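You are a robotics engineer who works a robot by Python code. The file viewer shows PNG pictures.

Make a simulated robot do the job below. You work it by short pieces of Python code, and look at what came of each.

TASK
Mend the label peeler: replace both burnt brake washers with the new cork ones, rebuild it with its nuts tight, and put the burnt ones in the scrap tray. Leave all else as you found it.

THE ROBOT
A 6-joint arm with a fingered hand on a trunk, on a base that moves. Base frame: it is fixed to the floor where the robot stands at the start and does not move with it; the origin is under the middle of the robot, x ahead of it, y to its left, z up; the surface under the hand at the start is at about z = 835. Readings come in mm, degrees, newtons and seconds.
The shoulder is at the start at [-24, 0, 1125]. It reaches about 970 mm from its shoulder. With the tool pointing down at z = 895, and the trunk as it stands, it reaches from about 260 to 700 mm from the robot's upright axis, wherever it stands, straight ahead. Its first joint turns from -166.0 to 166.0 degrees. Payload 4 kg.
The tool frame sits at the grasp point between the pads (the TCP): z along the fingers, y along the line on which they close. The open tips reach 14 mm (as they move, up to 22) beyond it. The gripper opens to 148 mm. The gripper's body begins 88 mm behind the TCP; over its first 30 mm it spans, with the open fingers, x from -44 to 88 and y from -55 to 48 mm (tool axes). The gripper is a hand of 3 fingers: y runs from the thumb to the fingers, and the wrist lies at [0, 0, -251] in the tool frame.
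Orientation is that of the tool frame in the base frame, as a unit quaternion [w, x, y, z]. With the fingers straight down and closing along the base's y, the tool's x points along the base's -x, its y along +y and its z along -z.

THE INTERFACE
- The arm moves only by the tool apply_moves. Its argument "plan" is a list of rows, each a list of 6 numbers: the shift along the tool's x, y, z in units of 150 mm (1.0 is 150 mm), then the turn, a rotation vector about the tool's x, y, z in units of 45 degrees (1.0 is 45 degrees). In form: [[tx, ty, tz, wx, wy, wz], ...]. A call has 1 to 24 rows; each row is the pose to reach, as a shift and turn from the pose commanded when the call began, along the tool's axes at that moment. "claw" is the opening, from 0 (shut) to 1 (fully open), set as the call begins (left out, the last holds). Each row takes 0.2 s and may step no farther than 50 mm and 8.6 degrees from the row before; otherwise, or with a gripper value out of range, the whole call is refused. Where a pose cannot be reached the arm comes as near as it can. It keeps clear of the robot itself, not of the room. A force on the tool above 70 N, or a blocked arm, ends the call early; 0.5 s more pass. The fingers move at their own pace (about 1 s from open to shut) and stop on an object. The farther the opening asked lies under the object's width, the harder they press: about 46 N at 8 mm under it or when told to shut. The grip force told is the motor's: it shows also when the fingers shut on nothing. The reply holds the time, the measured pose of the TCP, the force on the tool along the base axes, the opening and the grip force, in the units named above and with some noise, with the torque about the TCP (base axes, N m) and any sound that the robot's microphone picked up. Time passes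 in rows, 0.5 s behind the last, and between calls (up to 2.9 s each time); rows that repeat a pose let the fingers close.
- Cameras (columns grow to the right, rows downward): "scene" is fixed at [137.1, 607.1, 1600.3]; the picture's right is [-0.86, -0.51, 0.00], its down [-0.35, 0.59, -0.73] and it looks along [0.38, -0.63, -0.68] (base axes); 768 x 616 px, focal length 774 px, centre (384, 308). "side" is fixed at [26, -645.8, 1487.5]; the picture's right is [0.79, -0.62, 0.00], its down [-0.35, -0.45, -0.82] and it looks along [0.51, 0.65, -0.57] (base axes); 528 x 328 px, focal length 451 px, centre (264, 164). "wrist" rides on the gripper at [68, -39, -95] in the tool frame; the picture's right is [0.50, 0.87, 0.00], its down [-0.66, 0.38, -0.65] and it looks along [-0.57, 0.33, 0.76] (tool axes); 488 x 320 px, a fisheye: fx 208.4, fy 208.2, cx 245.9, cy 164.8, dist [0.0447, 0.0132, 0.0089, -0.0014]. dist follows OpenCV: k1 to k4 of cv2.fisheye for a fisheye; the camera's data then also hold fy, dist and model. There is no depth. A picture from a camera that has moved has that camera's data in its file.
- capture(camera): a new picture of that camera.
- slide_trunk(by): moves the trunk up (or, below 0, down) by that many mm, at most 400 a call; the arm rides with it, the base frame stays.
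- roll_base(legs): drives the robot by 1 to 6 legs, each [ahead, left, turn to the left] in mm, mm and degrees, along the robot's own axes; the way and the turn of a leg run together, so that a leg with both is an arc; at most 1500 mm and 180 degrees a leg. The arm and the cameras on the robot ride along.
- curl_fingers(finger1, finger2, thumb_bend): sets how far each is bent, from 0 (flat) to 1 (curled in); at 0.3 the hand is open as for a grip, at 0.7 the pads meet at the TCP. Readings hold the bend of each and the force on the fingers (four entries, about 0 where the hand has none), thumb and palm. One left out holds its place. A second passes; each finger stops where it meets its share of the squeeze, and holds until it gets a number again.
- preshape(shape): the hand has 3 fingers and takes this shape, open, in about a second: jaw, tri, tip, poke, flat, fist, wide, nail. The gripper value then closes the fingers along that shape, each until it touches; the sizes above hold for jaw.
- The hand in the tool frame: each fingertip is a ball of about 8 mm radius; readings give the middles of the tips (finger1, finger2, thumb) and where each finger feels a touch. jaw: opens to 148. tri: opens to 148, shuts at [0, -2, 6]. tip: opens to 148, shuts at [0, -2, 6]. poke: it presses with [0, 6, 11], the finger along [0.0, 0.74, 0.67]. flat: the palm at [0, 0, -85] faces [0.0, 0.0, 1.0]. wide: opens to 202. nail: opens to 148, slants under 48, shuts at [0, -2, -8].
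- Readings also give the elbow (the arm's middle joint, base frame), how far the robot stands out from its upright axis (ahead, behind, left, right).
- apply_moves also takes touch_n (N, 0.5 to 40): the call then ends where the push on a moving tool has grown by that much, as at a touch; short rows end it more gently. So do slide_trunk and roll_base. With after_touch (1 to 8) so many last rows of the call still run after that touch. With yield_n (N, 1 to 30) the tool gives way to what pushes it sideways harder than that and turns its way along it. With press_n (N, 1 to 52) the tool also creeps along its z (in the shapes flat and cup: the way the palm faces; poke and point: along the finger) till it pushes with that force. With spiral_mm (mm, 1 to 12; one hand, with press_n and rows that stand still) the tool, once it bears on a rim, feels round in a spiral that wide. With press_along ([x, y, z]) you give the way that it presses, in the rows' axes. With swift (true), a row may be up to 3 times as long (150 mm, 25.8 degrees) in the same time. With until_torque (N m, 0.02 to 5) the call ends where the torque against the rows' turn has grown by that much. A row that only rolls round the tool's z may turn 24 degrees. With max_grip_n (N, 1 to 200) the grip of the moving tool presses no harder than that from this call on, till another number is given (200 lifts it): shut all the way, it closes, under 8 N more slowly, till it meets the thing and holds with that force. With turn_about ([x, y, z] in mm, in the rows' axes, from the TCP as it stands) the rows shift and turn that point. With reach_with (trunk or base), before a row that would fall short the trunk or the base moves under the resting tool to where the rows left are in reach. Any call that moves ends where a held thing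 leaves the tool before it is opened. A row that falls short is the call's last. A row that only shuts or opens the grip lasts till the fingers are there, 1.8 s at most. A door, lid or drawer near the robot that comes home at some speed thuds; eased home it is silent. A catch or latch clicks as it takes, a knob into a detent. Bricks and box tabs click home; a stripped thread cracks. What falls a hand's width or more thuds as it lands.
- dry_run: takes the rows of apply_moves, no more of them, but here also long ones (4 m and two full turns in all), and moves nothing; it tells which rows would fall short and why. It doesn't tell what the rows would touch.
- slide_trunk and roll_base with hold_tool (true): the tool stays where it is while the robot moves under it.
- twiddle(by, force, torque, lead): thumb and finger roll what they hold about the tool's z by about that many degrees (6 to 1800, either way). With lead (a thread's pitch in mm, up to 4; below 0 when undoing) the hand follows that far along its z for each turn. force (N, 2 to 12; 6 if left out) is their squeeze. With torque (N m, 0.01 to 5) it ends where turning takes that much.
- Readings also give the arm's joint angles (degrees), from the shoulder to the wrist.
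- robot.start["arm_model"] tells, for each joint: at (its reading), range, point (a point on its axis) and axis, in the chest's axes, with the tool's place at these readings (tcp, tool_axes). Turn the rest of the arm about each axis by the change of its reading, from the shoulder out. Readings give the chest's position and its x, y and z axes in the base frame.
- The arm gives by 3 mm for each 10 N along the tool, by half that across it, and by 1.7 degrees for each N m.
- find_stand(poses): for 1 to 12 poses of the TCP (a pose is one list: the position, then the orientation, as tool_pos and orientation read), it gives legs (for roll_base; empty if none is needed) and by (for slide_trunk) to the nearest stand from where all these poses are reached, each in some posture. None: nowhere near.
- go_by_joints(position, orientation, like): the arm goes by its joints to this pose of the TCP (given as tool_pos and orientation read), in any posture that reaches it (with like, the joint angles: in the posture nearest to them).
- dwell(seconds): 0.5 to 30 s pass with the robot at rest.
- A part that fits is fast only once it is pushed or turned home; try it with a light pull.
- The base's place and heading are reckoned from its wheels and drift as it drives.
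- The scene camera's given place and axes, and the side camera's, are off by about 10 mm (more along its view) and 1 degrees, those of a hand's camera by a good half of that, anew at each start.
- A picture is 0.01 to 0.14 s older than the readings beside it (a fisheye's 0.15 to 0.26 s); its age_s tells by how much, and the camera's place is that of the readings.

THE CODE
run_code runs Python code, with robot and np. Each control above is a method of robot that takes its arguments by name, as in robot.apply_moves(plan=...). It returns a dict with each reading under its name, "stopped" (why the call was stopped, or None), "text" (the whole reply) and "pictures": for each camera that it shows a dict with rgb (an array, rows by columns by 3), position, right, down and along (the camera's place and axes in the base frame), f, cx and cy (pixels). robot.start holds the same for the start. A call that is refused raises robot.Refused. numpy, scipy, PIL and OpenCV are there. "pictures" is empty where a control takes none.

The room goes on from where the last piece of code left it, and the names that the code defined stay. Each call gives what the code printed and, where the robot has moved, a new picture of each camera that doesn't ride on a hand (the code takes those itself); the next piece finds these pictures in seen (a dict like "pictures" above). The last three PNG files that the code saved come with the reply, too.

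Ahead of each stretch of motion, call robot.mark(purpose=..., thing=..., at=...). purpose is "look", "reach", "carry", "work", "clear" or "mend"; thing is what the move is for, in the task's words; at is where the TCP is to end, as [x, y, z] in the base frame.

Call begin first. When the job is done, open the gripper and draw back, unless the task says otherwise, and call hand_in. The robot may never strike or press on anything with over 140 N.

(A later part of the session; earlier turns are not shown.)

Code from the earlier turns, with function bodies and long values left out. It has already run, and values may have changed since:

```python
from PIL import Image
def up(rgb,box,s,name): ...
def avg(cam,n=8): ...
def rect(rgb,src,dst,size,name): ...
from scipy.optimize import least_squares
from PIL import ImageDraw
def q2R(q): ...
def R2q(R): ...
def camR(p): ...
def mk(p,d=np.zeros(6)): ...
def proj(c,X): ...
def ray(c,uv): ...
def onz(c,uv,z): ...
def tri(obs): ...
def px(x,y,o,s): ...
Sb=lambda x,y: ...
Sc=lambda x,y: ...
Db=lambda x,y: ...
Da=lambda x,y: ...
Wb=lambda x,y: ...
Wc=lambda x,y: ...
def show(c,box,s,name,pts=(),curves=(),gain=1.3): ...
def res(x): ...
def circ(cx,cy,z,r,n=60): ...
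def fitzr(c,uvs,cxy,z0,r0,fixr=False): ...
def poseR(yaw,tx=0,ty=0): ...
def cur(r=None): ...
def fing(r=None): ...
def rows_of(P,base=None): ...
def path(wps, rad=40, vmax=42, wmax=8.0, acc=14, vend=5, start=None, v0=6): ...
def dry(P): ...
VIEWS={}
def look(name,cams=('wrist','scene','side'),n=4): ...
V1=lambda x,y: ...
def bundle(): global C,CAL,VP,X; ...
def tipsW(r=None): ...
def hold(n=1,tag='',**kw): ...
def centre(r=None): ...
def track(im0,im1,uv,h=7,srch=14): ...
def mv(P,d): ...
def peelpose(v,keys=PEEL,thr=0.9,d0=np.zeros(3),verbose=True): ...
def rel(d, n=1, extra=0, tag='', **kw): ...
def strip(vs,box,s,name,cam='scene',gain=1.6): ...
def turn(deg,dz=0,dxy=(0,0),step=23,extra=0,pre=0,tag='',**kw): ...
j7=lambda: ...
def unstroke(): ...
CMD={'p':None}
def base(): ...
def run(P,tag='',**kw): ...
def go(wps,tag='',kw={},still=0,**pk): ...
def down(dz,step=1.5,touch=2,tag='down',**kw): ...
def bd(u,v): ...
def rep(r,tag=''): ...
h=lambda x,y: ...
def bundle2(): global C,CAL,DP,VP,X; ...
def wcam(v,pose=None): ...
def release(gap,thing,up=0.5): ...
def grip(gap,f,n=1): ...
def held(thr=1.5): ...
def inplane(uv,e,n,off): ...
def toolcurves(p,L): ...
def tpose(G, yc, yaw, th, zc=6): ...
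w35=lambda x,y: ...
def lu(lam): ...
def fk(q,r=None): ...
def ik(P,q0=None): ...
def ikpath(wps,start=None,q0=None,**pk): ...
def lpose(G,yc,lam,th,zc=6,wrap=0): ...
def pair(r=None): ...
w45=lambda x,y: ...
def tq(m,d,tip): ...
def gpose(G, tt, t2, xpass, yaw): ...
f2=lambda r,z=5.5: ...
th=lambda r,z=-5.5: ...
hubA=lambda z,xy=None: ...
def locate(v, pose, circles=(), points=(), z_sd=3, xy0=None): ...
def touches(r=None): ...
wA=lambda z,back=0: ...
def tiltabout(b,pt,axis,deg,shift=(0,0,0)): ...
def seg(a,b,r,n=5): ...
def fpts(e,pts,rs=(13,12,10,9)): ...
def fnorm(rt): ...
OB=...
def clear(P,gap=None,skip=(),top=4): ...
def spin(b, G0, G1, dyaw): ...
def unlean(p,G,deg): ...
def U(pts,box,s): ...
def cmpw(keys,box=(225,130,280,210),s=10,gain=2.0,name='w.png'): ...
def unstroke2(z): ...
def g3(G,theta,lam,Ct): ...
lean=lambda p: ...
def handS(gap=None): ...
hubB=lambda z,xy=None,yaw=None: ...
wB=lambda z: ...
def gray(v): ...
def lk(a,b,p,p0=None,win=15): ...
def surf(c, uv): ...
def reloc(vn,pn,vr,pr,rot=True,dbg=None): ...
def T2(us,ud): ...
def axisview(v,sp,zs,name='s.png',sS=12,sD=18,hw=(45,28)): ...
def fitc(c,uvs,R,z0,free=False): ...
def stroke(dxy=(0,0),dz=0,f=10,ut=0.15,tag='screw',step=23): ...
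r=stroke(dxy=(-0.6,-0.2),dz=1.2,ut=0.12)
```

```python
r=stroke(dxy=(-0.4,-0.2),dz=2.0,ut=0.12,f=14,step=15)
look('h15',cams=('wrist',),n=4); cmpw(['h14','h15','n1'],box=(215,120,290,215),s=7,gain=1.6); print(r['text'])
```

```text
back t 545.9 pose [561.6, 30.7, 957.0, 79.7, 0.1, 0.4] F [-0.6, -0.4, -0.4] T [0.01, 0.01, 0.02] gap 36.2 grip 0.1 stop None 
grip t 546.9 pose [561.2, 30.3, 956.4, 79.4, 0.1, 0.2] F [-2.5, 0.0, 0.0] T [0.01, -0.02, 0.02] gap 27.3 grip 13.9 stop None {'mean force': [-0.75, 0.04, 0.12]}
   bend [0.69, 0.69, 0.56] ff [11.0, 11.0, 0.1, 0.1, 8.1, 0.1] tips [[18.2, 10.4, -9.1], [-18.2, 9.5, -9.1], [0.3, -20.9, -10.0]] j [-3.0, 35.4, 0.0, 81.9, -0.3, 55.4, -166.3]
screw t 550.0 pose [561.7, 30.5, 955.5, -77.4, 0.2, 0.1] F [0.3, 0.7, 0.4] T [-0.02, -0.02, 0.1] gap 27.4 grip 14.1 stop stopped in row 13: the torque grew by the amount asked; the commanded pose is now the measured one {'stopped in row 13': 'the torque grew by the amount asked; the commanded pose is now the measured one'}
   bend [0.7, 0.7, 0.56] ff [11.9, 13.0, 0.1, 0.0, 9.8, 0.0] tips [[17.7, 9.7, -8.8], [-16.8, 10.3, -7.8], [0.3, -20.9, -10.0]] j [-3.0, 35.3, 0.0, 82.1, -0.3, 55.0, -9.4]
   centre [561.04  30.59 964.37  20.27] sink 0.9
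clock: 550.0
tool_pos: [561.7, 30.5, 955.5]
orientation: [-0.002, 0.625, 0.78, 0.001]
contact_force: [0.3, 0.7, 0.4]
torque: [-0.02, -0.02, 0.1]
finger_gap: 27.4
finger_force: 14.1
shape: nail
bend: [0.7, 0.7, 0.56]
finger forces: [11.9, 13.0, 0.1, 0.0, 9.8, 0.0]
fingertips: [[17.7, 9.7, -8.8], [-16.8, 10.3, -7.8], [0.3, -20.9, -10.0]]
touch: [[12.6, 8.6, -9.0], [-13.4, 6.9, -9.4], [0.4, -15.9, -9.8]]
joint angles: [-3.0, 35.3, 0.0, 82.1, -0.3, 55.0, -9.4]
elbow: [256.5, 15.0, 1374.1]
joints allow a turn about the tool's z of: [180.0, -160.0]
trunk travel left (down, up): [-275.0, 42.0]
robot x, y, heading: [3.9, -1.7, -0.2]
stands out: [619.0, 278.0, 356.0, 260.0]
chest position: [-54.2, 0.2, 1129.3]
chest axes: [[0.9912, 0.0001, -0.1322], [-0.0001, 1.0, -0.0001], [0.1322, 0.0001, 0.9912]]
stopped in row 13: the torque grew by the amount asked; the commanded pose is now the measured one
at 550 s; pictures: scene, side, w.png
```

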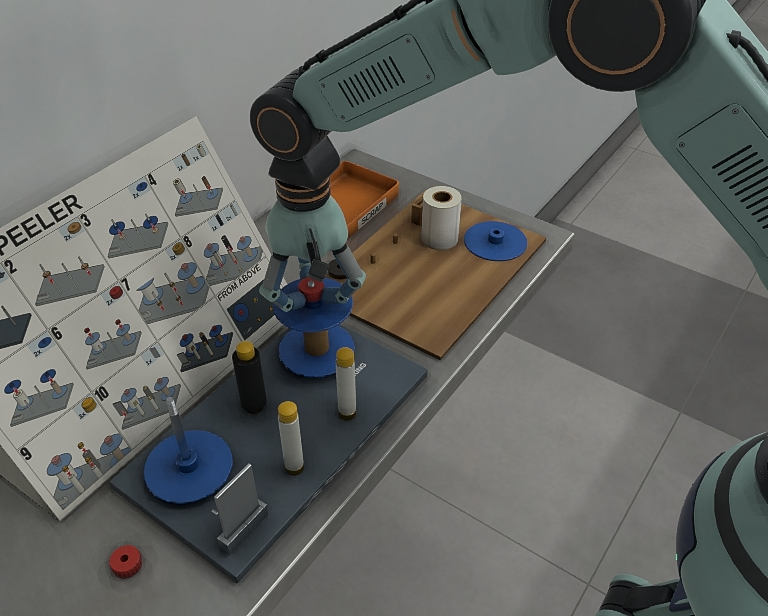

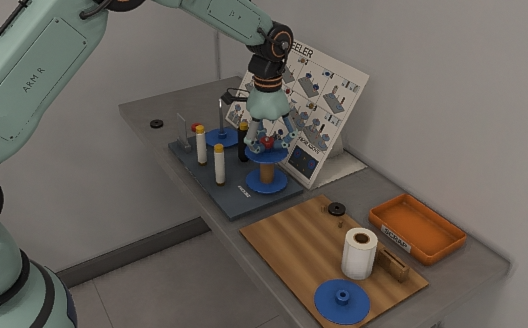

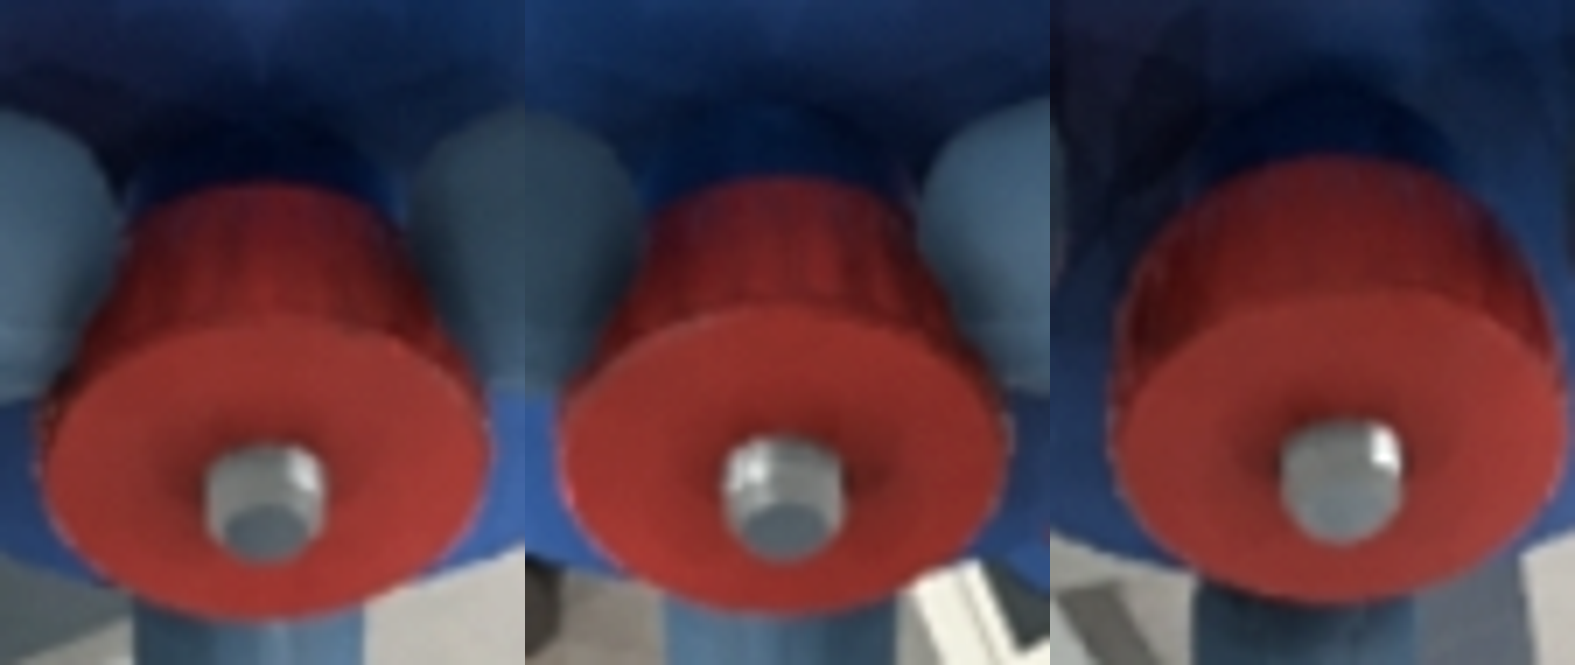

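```python
r=turn(-30,step=2.0,until_torque=0.17,tag='snug'); fing(); CMD['p']=None; print(r['text'].split('chest axes')[1][70:])
look('h16',cams=('wrist',),n=4); cmpw(['h15','h16'],box=(205,110,300,215),s=8,gain=1.8)
```

```text
snug t 551.8 pose [561.7, 30.2, 955.7, -84.2, 0.4, 0.1] F [0.3, 0.8, -0.9] T [-0.01, 0.01, 0.25] gap 27.2 grip 14.1 stop stopped in row 5: the torque grew by the amount asked; the commanded pose is now the measured one {'stopped in row 5': 'the torque grew by the amount asked; the commanded pose is now the measured one'}
   bend [0.69, 0.7, 0.56] ff [13.4, 11.9, 0.0, 0.1, 10.7, 0.0] tips [[17.5, 9.0, -10.0], [-16.5, 11.0, -9.2], [-0.9, -20.6, -9.5]] j [-3.0, 35.3, 0.0, 82.1, -0.2, 55.0, -2.7]
pped in row 5: the torque grew by the amount asked; the commanded pose is now the measured one
at 552 s; pictures: scene, side, w.png
```

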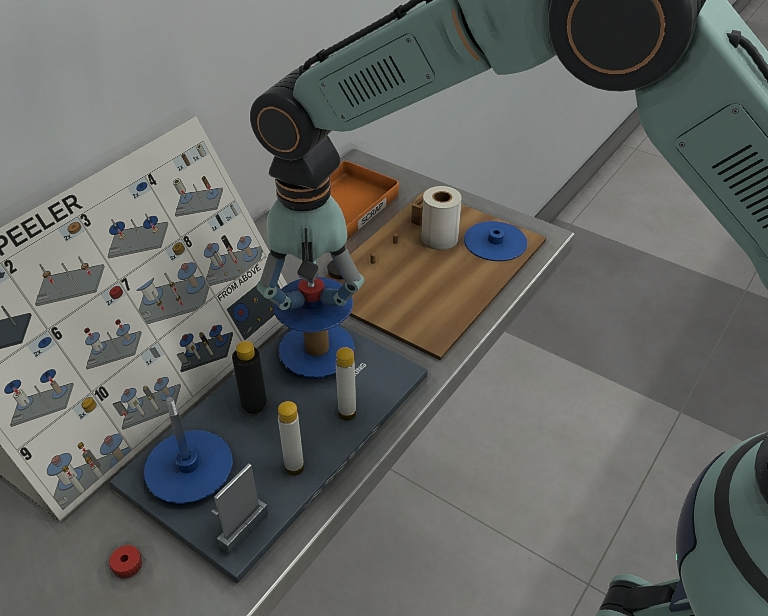

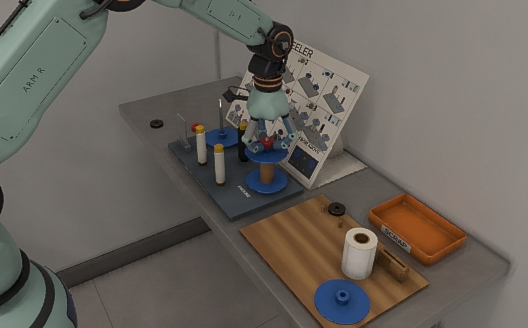

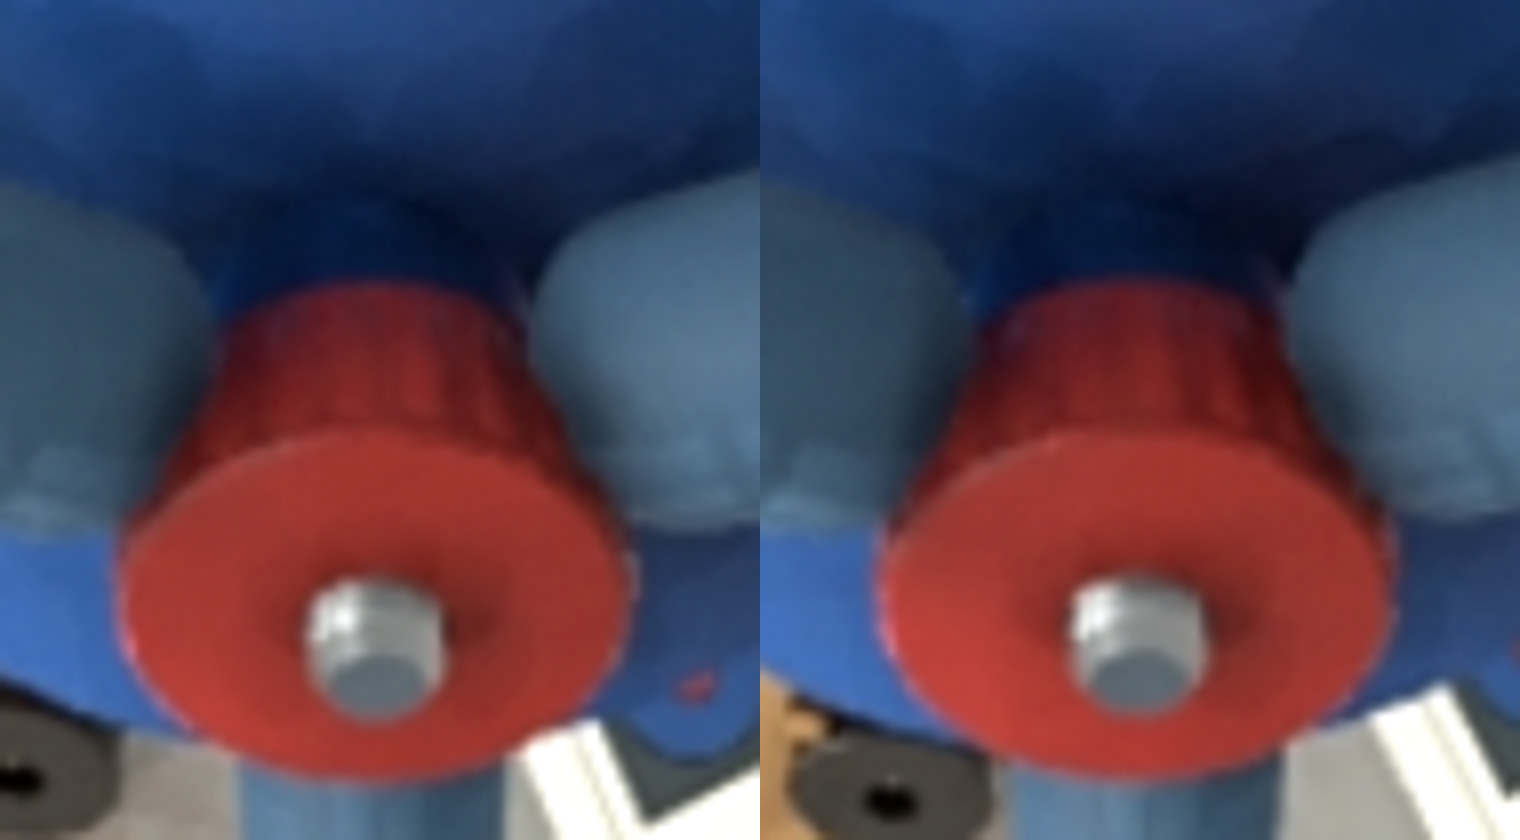

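```python
from scipy.ndimage import map_coordinates, gaussian_filter1d
def knurl(v,ztop=None):
    c=wcam(v,[0,0,0,0,0,0]); im=v['wrist']['rgb'].astype(float)
    red=(im[...,0]>1.6*im[...,2])&(im[...,0]>1.6*im[...,1]); ys,xs=np.nonzero(red[140:215,205:300]); 
    xm=205+(xs.min()+xs.max())/2; yb=140+ys.max()+0.5
    # nut centre from its top face's far edge and its middle
    def f(d):
        u=proj(c,circ(d[0],d[1],18,15.7,360)); return [(u[:,0].min()+u[:,0].max())/2-xm,u[:,1].max()-yb]
    d=least_squares(f,[0.1,0.1]).x
    a=np.radians(np.arange(210-50,210+50.1,0.5)); prof=[]
    for z in (8,9,10,11,12,13):
        u=proj(c,np.c_[d[0]+16*np.cos(a),d[1]+16*np.sin(a),np.full(len(a),z)]); prof.append(map_coordinates(im[...,0],[u[:,1]-0.5,u[:,0]-0.5],order=3))
    p=np.mean(prof,0); return np.degrees(a)-210,p-gaussian_filter1d(p,14),d
def plotk(keys,name='k.png'):
    o=Image.new('RGB',(1000,200*len(keys)),'white'); dr=ImageDraw.Draw(o)
    for i,k in enumerate(keys):
        a,p,d=knurl(VIEWS[k]); dr.line([(500+10*x,200*i+100-12*y) for x,y in zip(a,p)],fill='black'); dr.text((5,200*i+5),k+' yaw %.1f'%cur(VIEWS[k]['r'])[3],fill='red')
        m=np.abs(a)<32; print(k,d.round(2),[(n,round(float(abs(z)),2),round(float(np.degrees(np.angle(z))/n),1)) for n in (16,18,20,24,28) for z in [np.mean(p[m]*np.hanning(m.sum())*np.exp(1j*n*np.radians(a[m])))]])
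    for x in range(-50,51,10): dr.line([(500+10*x,0),(500+10*x,o.height)],fill=(200,200,255))
    o.save(name)
look('h16',cams=('wrist',),n=10)
plotk(['h14','h15','h16'])
```

```text
h14 [-1.18 -0.76] [(16, 0.4, -5.8), (18, 0.43, -4.9), (20, 0.42, -4.1), (24, 0.3, -2.7), (28, 0.22, -0.8)]
h15 [ 1.51 -3.69] [(16, 0.24, -3.9), (18, 0.32, -4.4), (20, 0.33, -4.7), (24, 0.23, -6.1), (28, 0.22, 5.8)]
h16 [ 1.96 -0.89] [(16, 0.4, -10.0), (18, 0.54, -9.7), (20, 0.63, 8.4), (24, 0.68, 5.7), (28, 0.53, 4.0)]
at 552 s; pictures: k.png
```

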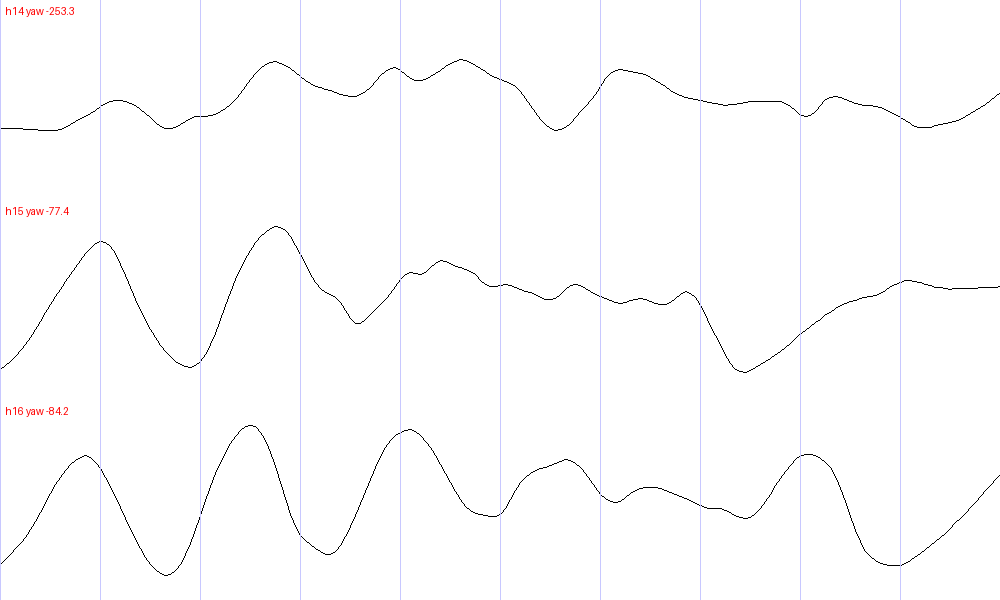

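```python
def knurl(v):
    c=wcam(v,[0,0,0,0,0,0]); im=v['wrist']['rgb'].astype(float)
    sub=im[175:205,238:268]; g=(sub[...,2]>0.75*sub[...,0]); ys,xs=np.nonzero(g); xm=238.5+xs.mean(); ym=175.5+ys.mean()
    d=onz(c,np.array([[xm,ym]]),20.5)[0,:2]
    a=np.radians(np.arange(210-50,210+50.1,0.5)); prof=[]
    for z in (8,9,10,11,12,13,14):
        u=proj(c,np.c_[d[0]+16*np.cos(a),d[1]+16*np.sin(a),np.full(len(a),z)]); prof.append(map_coordinates(im[...,0],[u[:,1]-0.5,u[:,0]-0.5],order=3))
    p=np.mean(prof,0); return np.degrees(a)-210,p-gaussian_filter1d(p,14),d
plotk(['h15','h16'])
```

```text
h15 [-1.31 -0.93] [(16, 0.27, -8.4), (18, 0.39, -7.7), (20, 0.49, -7.2), (24, 0.56, -6.7), (28, 0.42, 6.3)]
h16 [-1.72 -0.98] [(16, 0.23, -1.0), (18, 0.39, -0.6), (20, 0.55, -0.5), (24, 0.65, -0.8), (28, 0.46, -1.4)]
at 552 s; pictures: k.png
```

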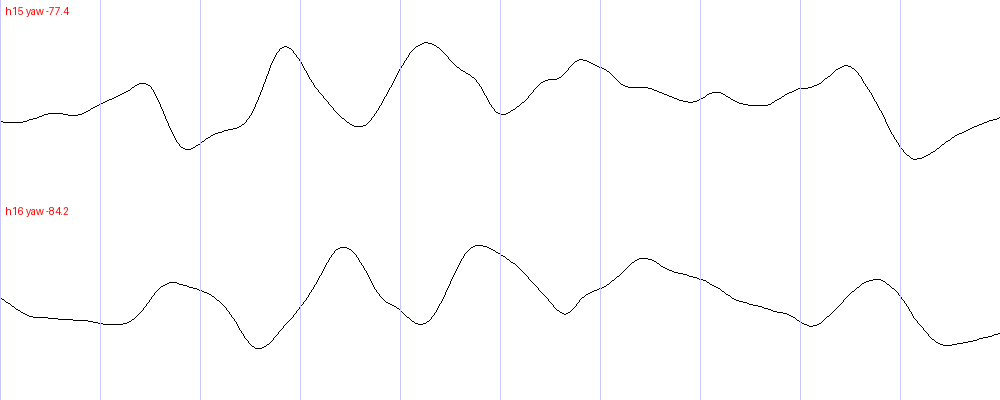

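```python
r=turn(-14,step=2.0,until_torque=0.12,tag='nip'); fing(); CMD['p']=None; print(r['text'].split('chest axes')[1][70:])
look('h17',n=8); plotk(['h16','h17']); peelpose(VIEWS['h17'],verbose=False).round(2)
print(peelpose(VIEWS['h17'],verbose=False).round(2))
```

```text
nip t 554.4 pose [563.4, 31.1, 955.5, -98.2, -0.1, 0.1] F [0.9, 4.3, 1.8] T [-0.05, 0.01, 0.23] gap 27.2 grip 14.3 stop None 
   bend [0.7, 0.69, 0.55] ff [11.6, 13.3, 0.0, 0.0, 9.7, 0.0] tips [[17.0, 10.3, -9.0], [-18.2, 9.5, -9.1], [0.8, -21.7, -9.3]] j [-3.1, 35.4, 0.0, 82.0, -0.6, 55.0, 11.7]
.9912]]
h16 [-1.72 -0.98] [(16, 0.23, -1.0), (18, 0.39, -0.6), (20, 0.55, -0.5), (24, 0.65, -0.8), (28, 0.46, -1.4)]
h17 [-0.86 -1.55] [(16, 0.02, 10.7), (18, 0.16, -0.6), (20, 0.25, -0.7), (24, 0.15, -1.9), (28, 0.2, -5.3)]
[-1.31 -7.23 -0.86]
at 554 s; pictures: scene, side, k.png
```

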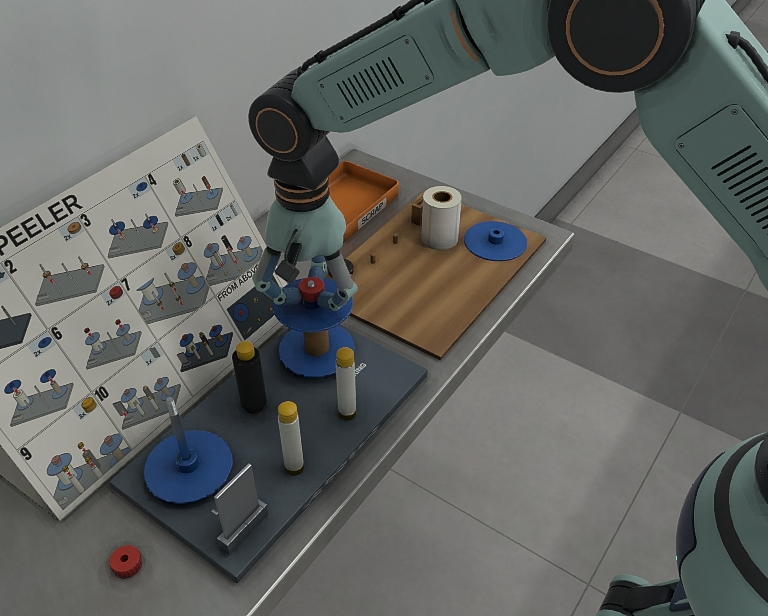

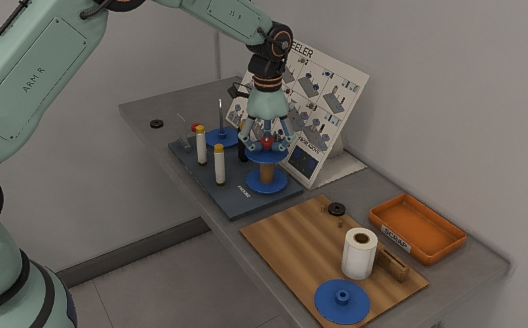

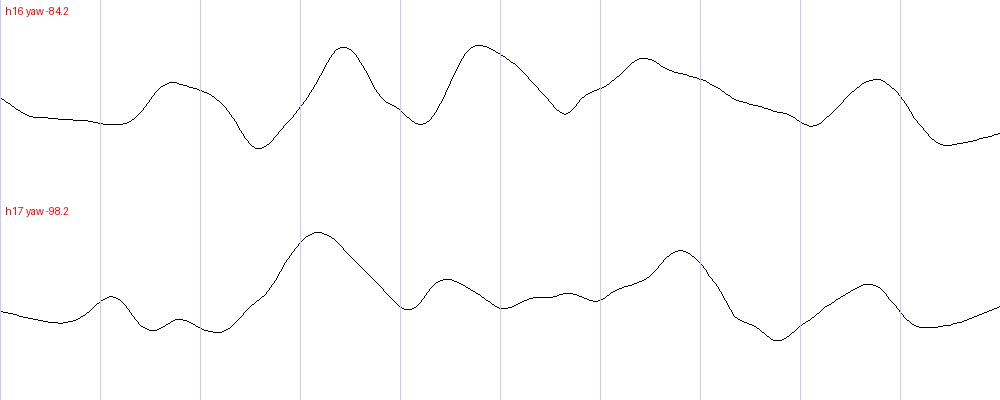

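```python
OB.pop('nutA'); OB['nutAs']=(561.8,31,16,975)
b=cur(); b[4:]=0; yr=-98.
robot.mark(purpose='clear',thing='nut of the backing reel',at=[b[0],b[1],1005])
r=rel([-0.5,-0.6,0.3],claw=40/148,max_grip_n=10,tag='open')
b=cur(); RB=np.array([537.9,-283.])
robot.mark(purpose='reach',thing='label roll',at=[RB[0],RB[1],911])
W=[[b[0],b[1],1010,yr],[RB[0],RB[1],1010,yr],[RB[0],RB[1],948,yr]]
P=path(W,start=b,rad=[22,50,0]); print(len(P),P[:5,:3].round(0).tolist(),clear(P[:3],gap='46',skip=('spA','nutAs','hubA')),clear([np.r_[RB,911,yr,0,0]],gap=76,skip=('roll',)))
v=look('h18',cams=('wrist',),n=4); cmpw(['h18','n1'],box=(215,120,290,215),s=7,gain=1.6)
```

```text
open t 556.6 pose [561.0, 29.2, 954.7, -98.8, 0.1, 0.2] F [-0.8, 0.5, -0.5] T [0.0, 0.04, -0.02] gap 40.2 grip 0.1 stop None 
13 [[561.0, 29.0, 967.0], [561.0, 29.0, 993.0], [559.0, 0.0, 1010.0], [556.0, -41.0, 1010.0], [553.0, -81.0, 1010.0]] [('reelA', (21.0, 29)), ('r1', (40.0, 39)), ('r3', (40.7, 9)), ('chart', (101.2, 9))] [('blk3', (25.2, 29)), ('blk4', (25.3, 29)), ('blk2', (26.4, 29)), ('blk5', (26.7, 29))]
at 557 s; pictures: scene, side, w.png
```

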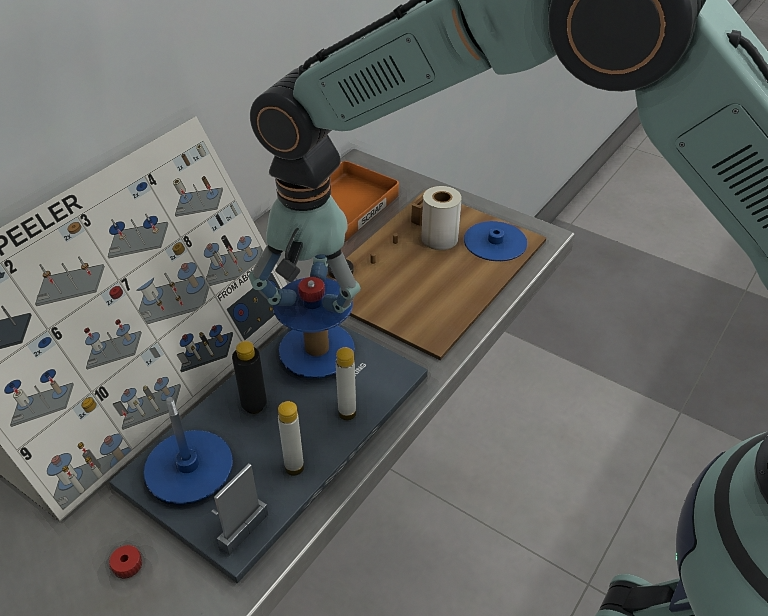

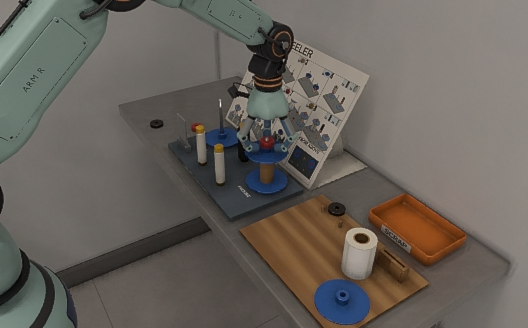

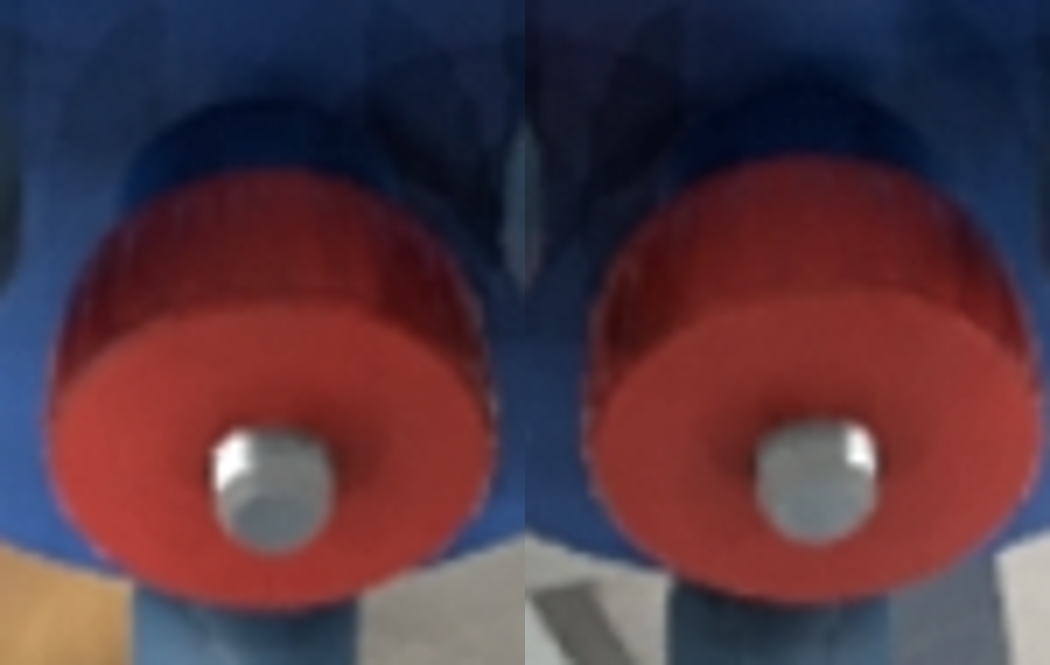

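```python
W=[[b[0],b[1],1008,yr],[RB[0],RB[1],1008,yr],[RB[0],RB[1],955,yr]]
r=go(W,'to roll',rad=[22,45,0],still=1); fing()
v=look('i0',cams=('wrist',)); c=wcam(v,CMD['p'])
show(c,(190,50,310,200),7,'w.png',curves=[circ(RB[0],RB[1],921,29),circ(RB[0],RB[1],921,12.6,30),circ(RB[0],RB[1],843,29,40)],gain=1.2)
```

```text
to roll n=14 t 559.8 pose [539.4, -282.4, 956.7, -98.2, 0.1, -0.4] F [0.1, 0.1, 0.1] T [0.02, 0.0, 0.02] gap 40.5 grip 0.0 stop None 
   bend [0.63, 0.63, 0.53] ff [0.0, 0.0, 0.0, 0.0, 0.1, 0.1] tips [[25.1, 14.4, -9.5], [-23.9, 13.8, -7.5], [-0.1, -27.9, -8.4]] j [27.4, 42.4, 0.0, 69.6, 4.2, 60.9, -21.0]
at 560 s; pictures: scene, side, w.png
```

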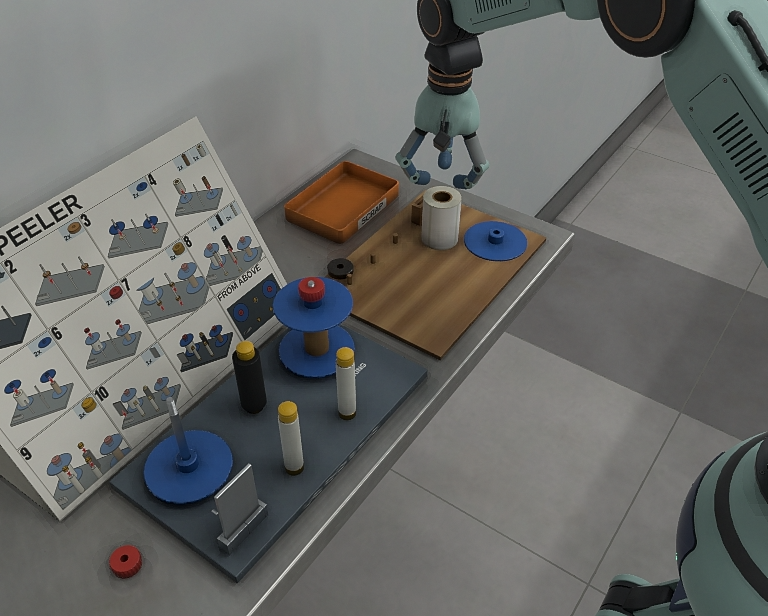

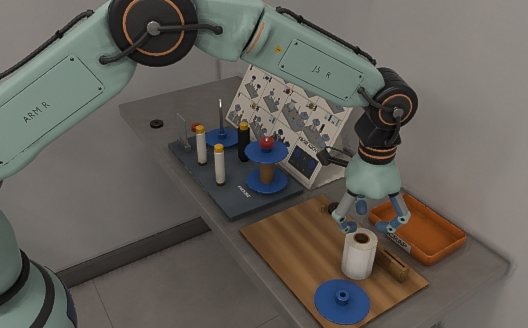

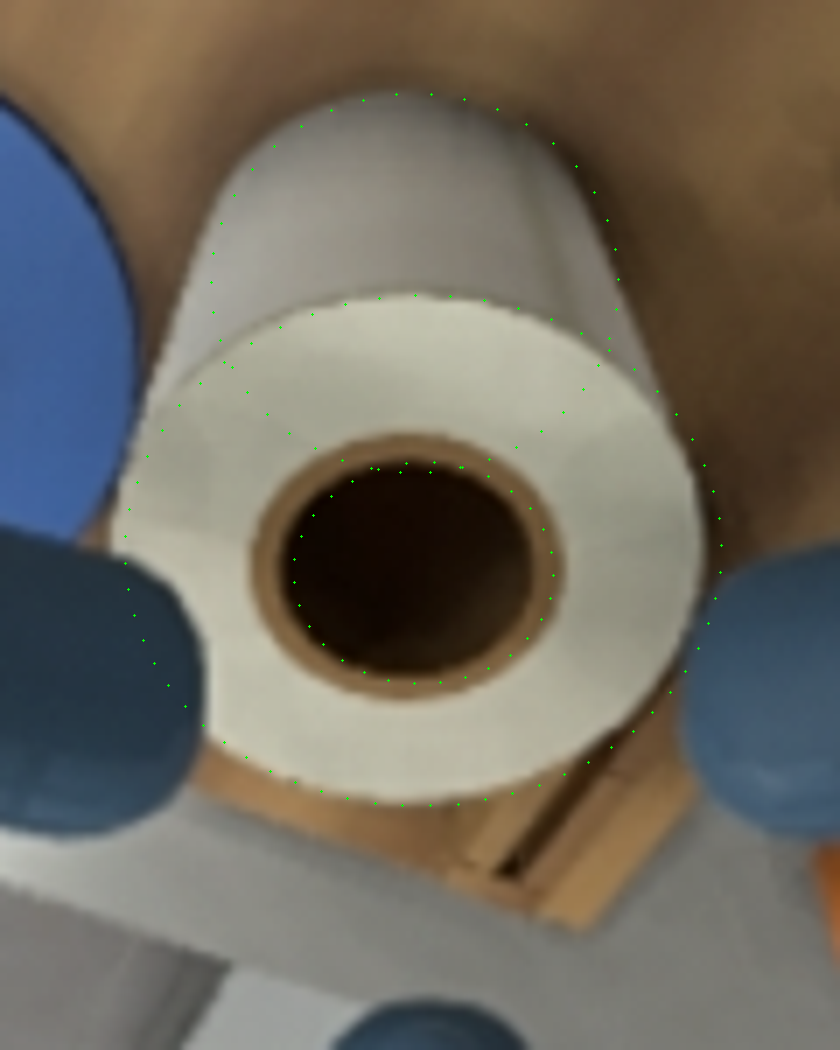

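```python
x,y=RB[0]-1.5,RB[1]-0.2
P=[[x,y,z,yr,0,0] for z in [952,948,944,939,934,929,924,919,914,911,910]]
r=run(P,'down',touch_n=2.5,claw=76/148); touches()
if not r['stopped']:
    r=grip(49,11); touches()
    if held(3.0):
        robot.mark(purpose='carry',thing='label roll',at=[585.3,260.5,930])
        b=base()
        r=go([[b[0],b[1],1074,yr],[585.3,260.5,1074,yr],[585.3,260.5,1057,yr]],'carry',rad=[70,14,0],vmax=38,acc=8,v0=3,still=1); fing(); touches(); print(centre())
        v=look('i1',n=6); axisview(v,(585.3,260.5),(870,1070),sS=6,sD=11,hw=(55,28))
        c=wcam(v,CMD['p']); show(c,(170,30,330,240),5,'w.png',curves=[circ(585.3,260.5,1057+11,29),circ(585.3,260.5,1057-67,29,40),circ(585.3,260.5,863.5,50,90)],gain=1.2)
```

```text
down t 562.2 pose [537.8, -284.6, 909.7, -98.2, 0.1, -0.4] F [0.1, 0.3, 1.3] T [-0.02, 0.0, -0.02] gap 75.7 grip 0.0 stop None 
grip t 563.3 pose [537.5, -284.5, 909.9, -98.1, -0.0, -0.3] F [-0.3, -0.3, 0.2] T [0.0, 0.08, 0.0] gap 55.6 grip 11.2 stop None {'mean force': [0.1, -0.01, 0.02]}
   bend [0.59, 0.59, 0.5] ff [8.1, 7.7, 0.1, 0.0, 6.9, 0.0] tips [[28.8, 16.9, -5.4], [-29.3, 15.8, -3.5], [-0.1, -34.8, 0.3]] j [27.2, 45.7, 0.0, 71.5, 4.4, 55.8, -21.3]
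   centre [ 536.54 -284.29  912.76   33.82]
    f1 touch world [ 554.8 -263.2  914.5] rel tip [-3.4 -4.9 -0.9]
    f2 touch world [ 546.5 -311.4  913.7] rel tip [-2.5  4.3  0.2]
    th touch world [ 507.8 -278.8  910.7] rel tip [4.8 0.9 1.3]
carry n=25 t 568.5 pose [588.6, 262.2, 1056.4, -98.1, -0.0, -0.3] F [0.8, 0.1, -1.6] T [-0.03, 0.03, 0.0] gap 56.2 grip 11.5 stop None 
carry n=25 t 568.8 pose [588.6, 262.2, 1056.8, -98.2, 0.1, -0.4] F [0.3, 0.4, -2.3] T [0.0, 0.01, 0.01] gap 56.2 grip 11.2 stop None {'mean force': [0.25, 0.18, -1.57]}
   bend [0.59, 0.58, 0.5] ff [8.2, 6.5, 0.0, 0.0, 8.2, 0.0] tips [[29.0, 15.9, -4.2], [-28.5, 16.9, -2.9], [0.0, -34.0, -1.4]] j [-24.2, 44.5, 0.0, 48.2, -3.3, 80.0, 32.7]
    f1 touch world [ 606.3  284.  1061.2] rel tip [-2.2 -4.6  0.1]
    f2 touch world [ 598.7  235.5 1059.4] rel tip [-2.6  3.9 -0.3]
    th touch world [ 560.7  267.4 1058.6] rel tip [5.8 0.4 0.6]
[ 587.99  262.23 1059.63   33.4 ]
box [113, 304, 223, 478] s 6
box [191, 48, 247, 142] s 11
(660, 1044)
at 569 s; pictures: scene, side, s.png, w.png
```

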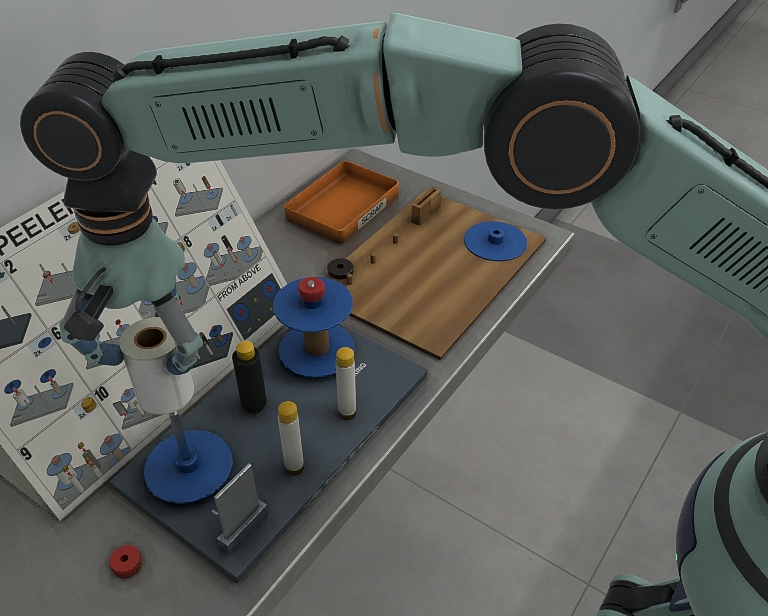

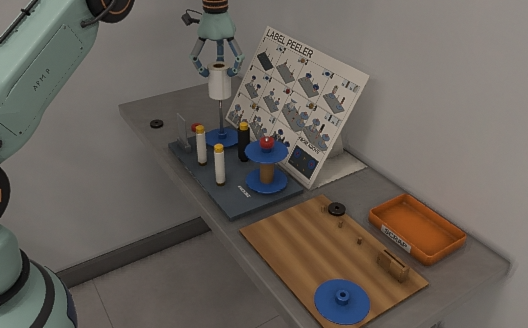

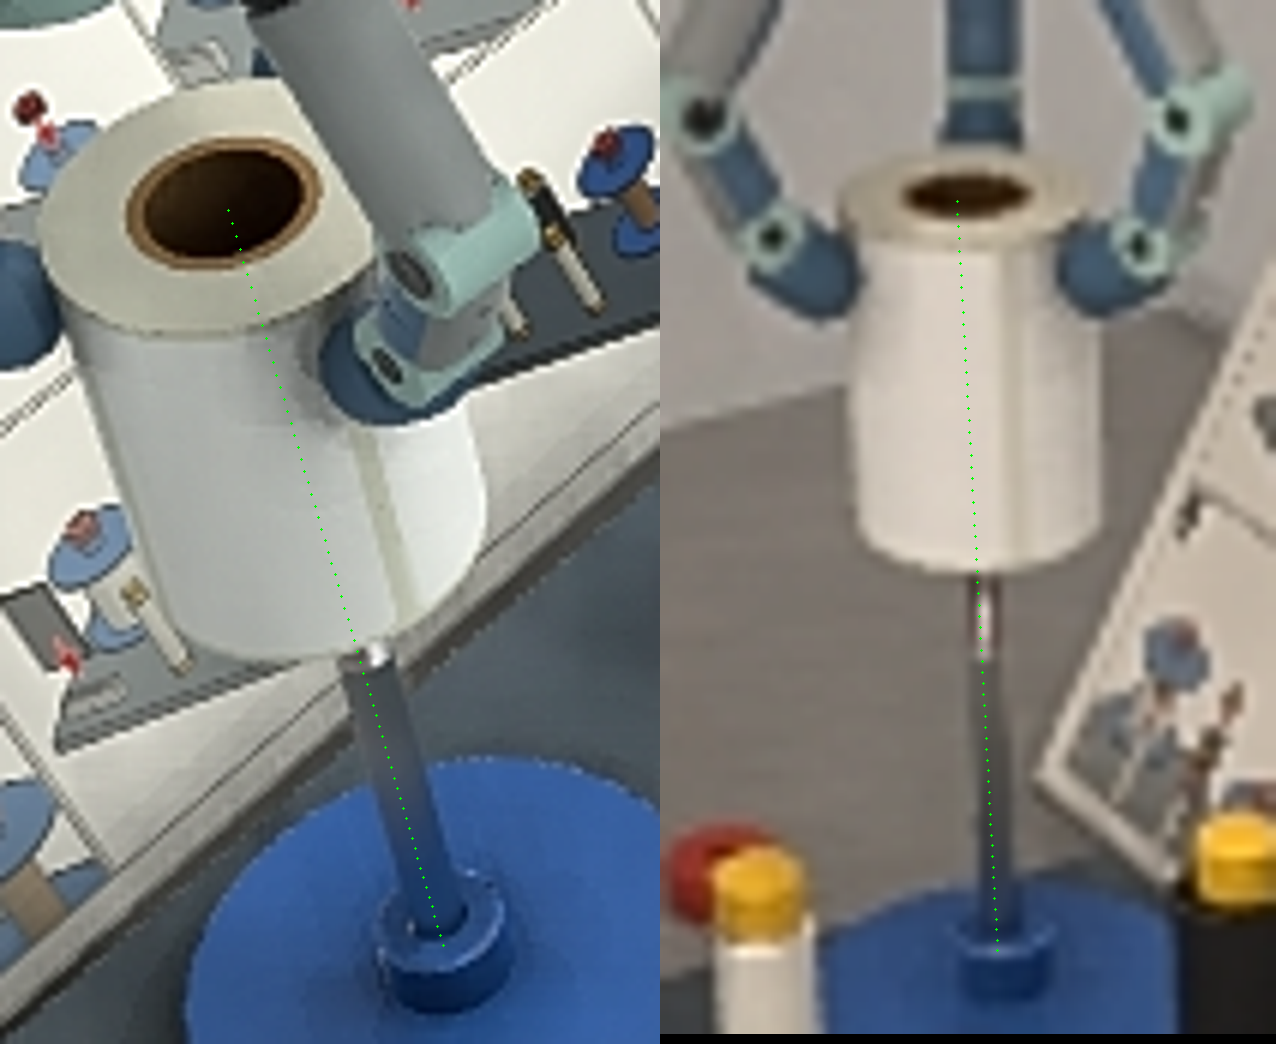

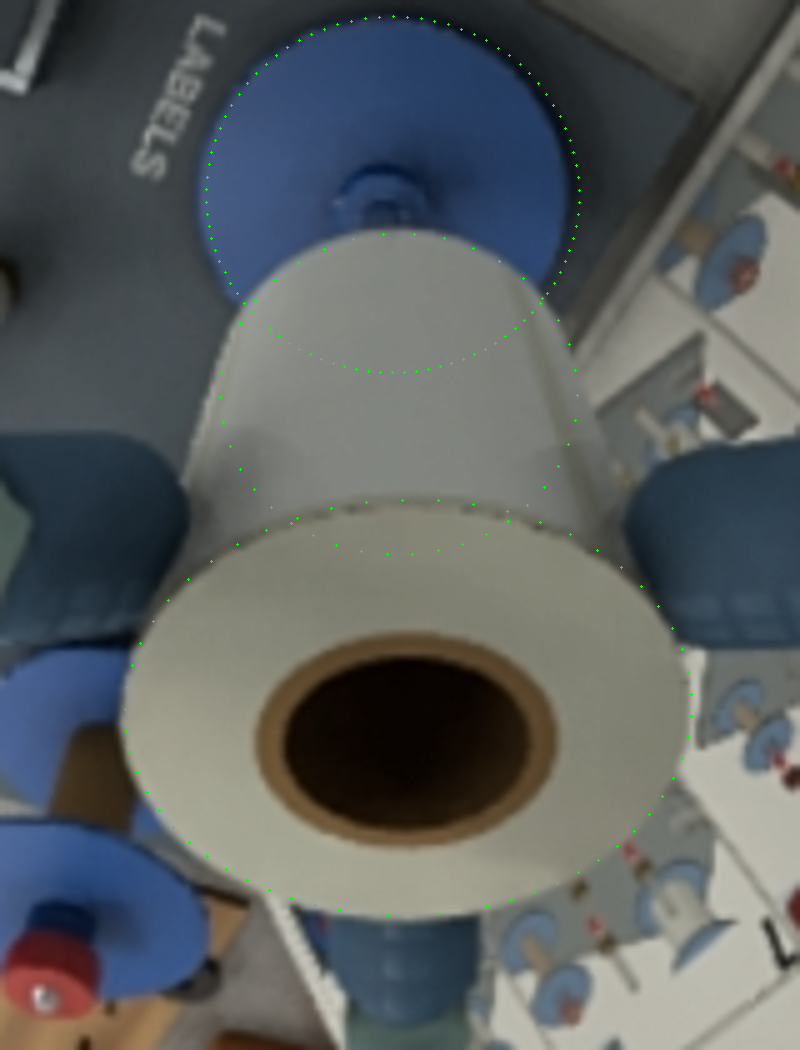

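```python
x,y=583.7,258.8
r=go([[x,y,1047,yr],[x,y,950,yr]],'lower',rad=[5,0],vmax=18,acc=7,vend=3,still=1); fing()
v=look('i2',n=8); axisview(v,(585.3,260.5),(855,975),sS=7,sD=13,hw=(60,30))
c=wcam(v,CMD['p']); show(c,(170,40,330,240),5,'w.png',curves=[circ(x,y,950+11,29),circ(x,y,950-67,29,40),circ(x,y,863.5,50,90),circ(x,y,977,3.3,12)],gain=1.3)
```

```text
lower n=10 t 571.0 pose [583.8, 259.5, 952.4, -98.1, -0.0, -0.3] F [-0.2, -0.7, -1.9] T [0.0, 0.0, 0.0] gap 56.0 grip 10.9 stop None 
   bend [0.59, 0.58, 0.5] ff [8.3, 7.0, 0.1, 0.0, 8.3, 0.1] tips [[29.0, 15.9, -4.2], [-28.5, 16.9, -2.9], [0.0, -34.0, -1.4]] j [-23.7, 48.3, 0.0, 58.6, -3.5, 65.9, 33.1]
box [119, 365, 239, 487] s 7
box [190, 81, 250, 148] s 13
(840, 854)
at 571 s; pictures: scene, side, s.png, w.png
```

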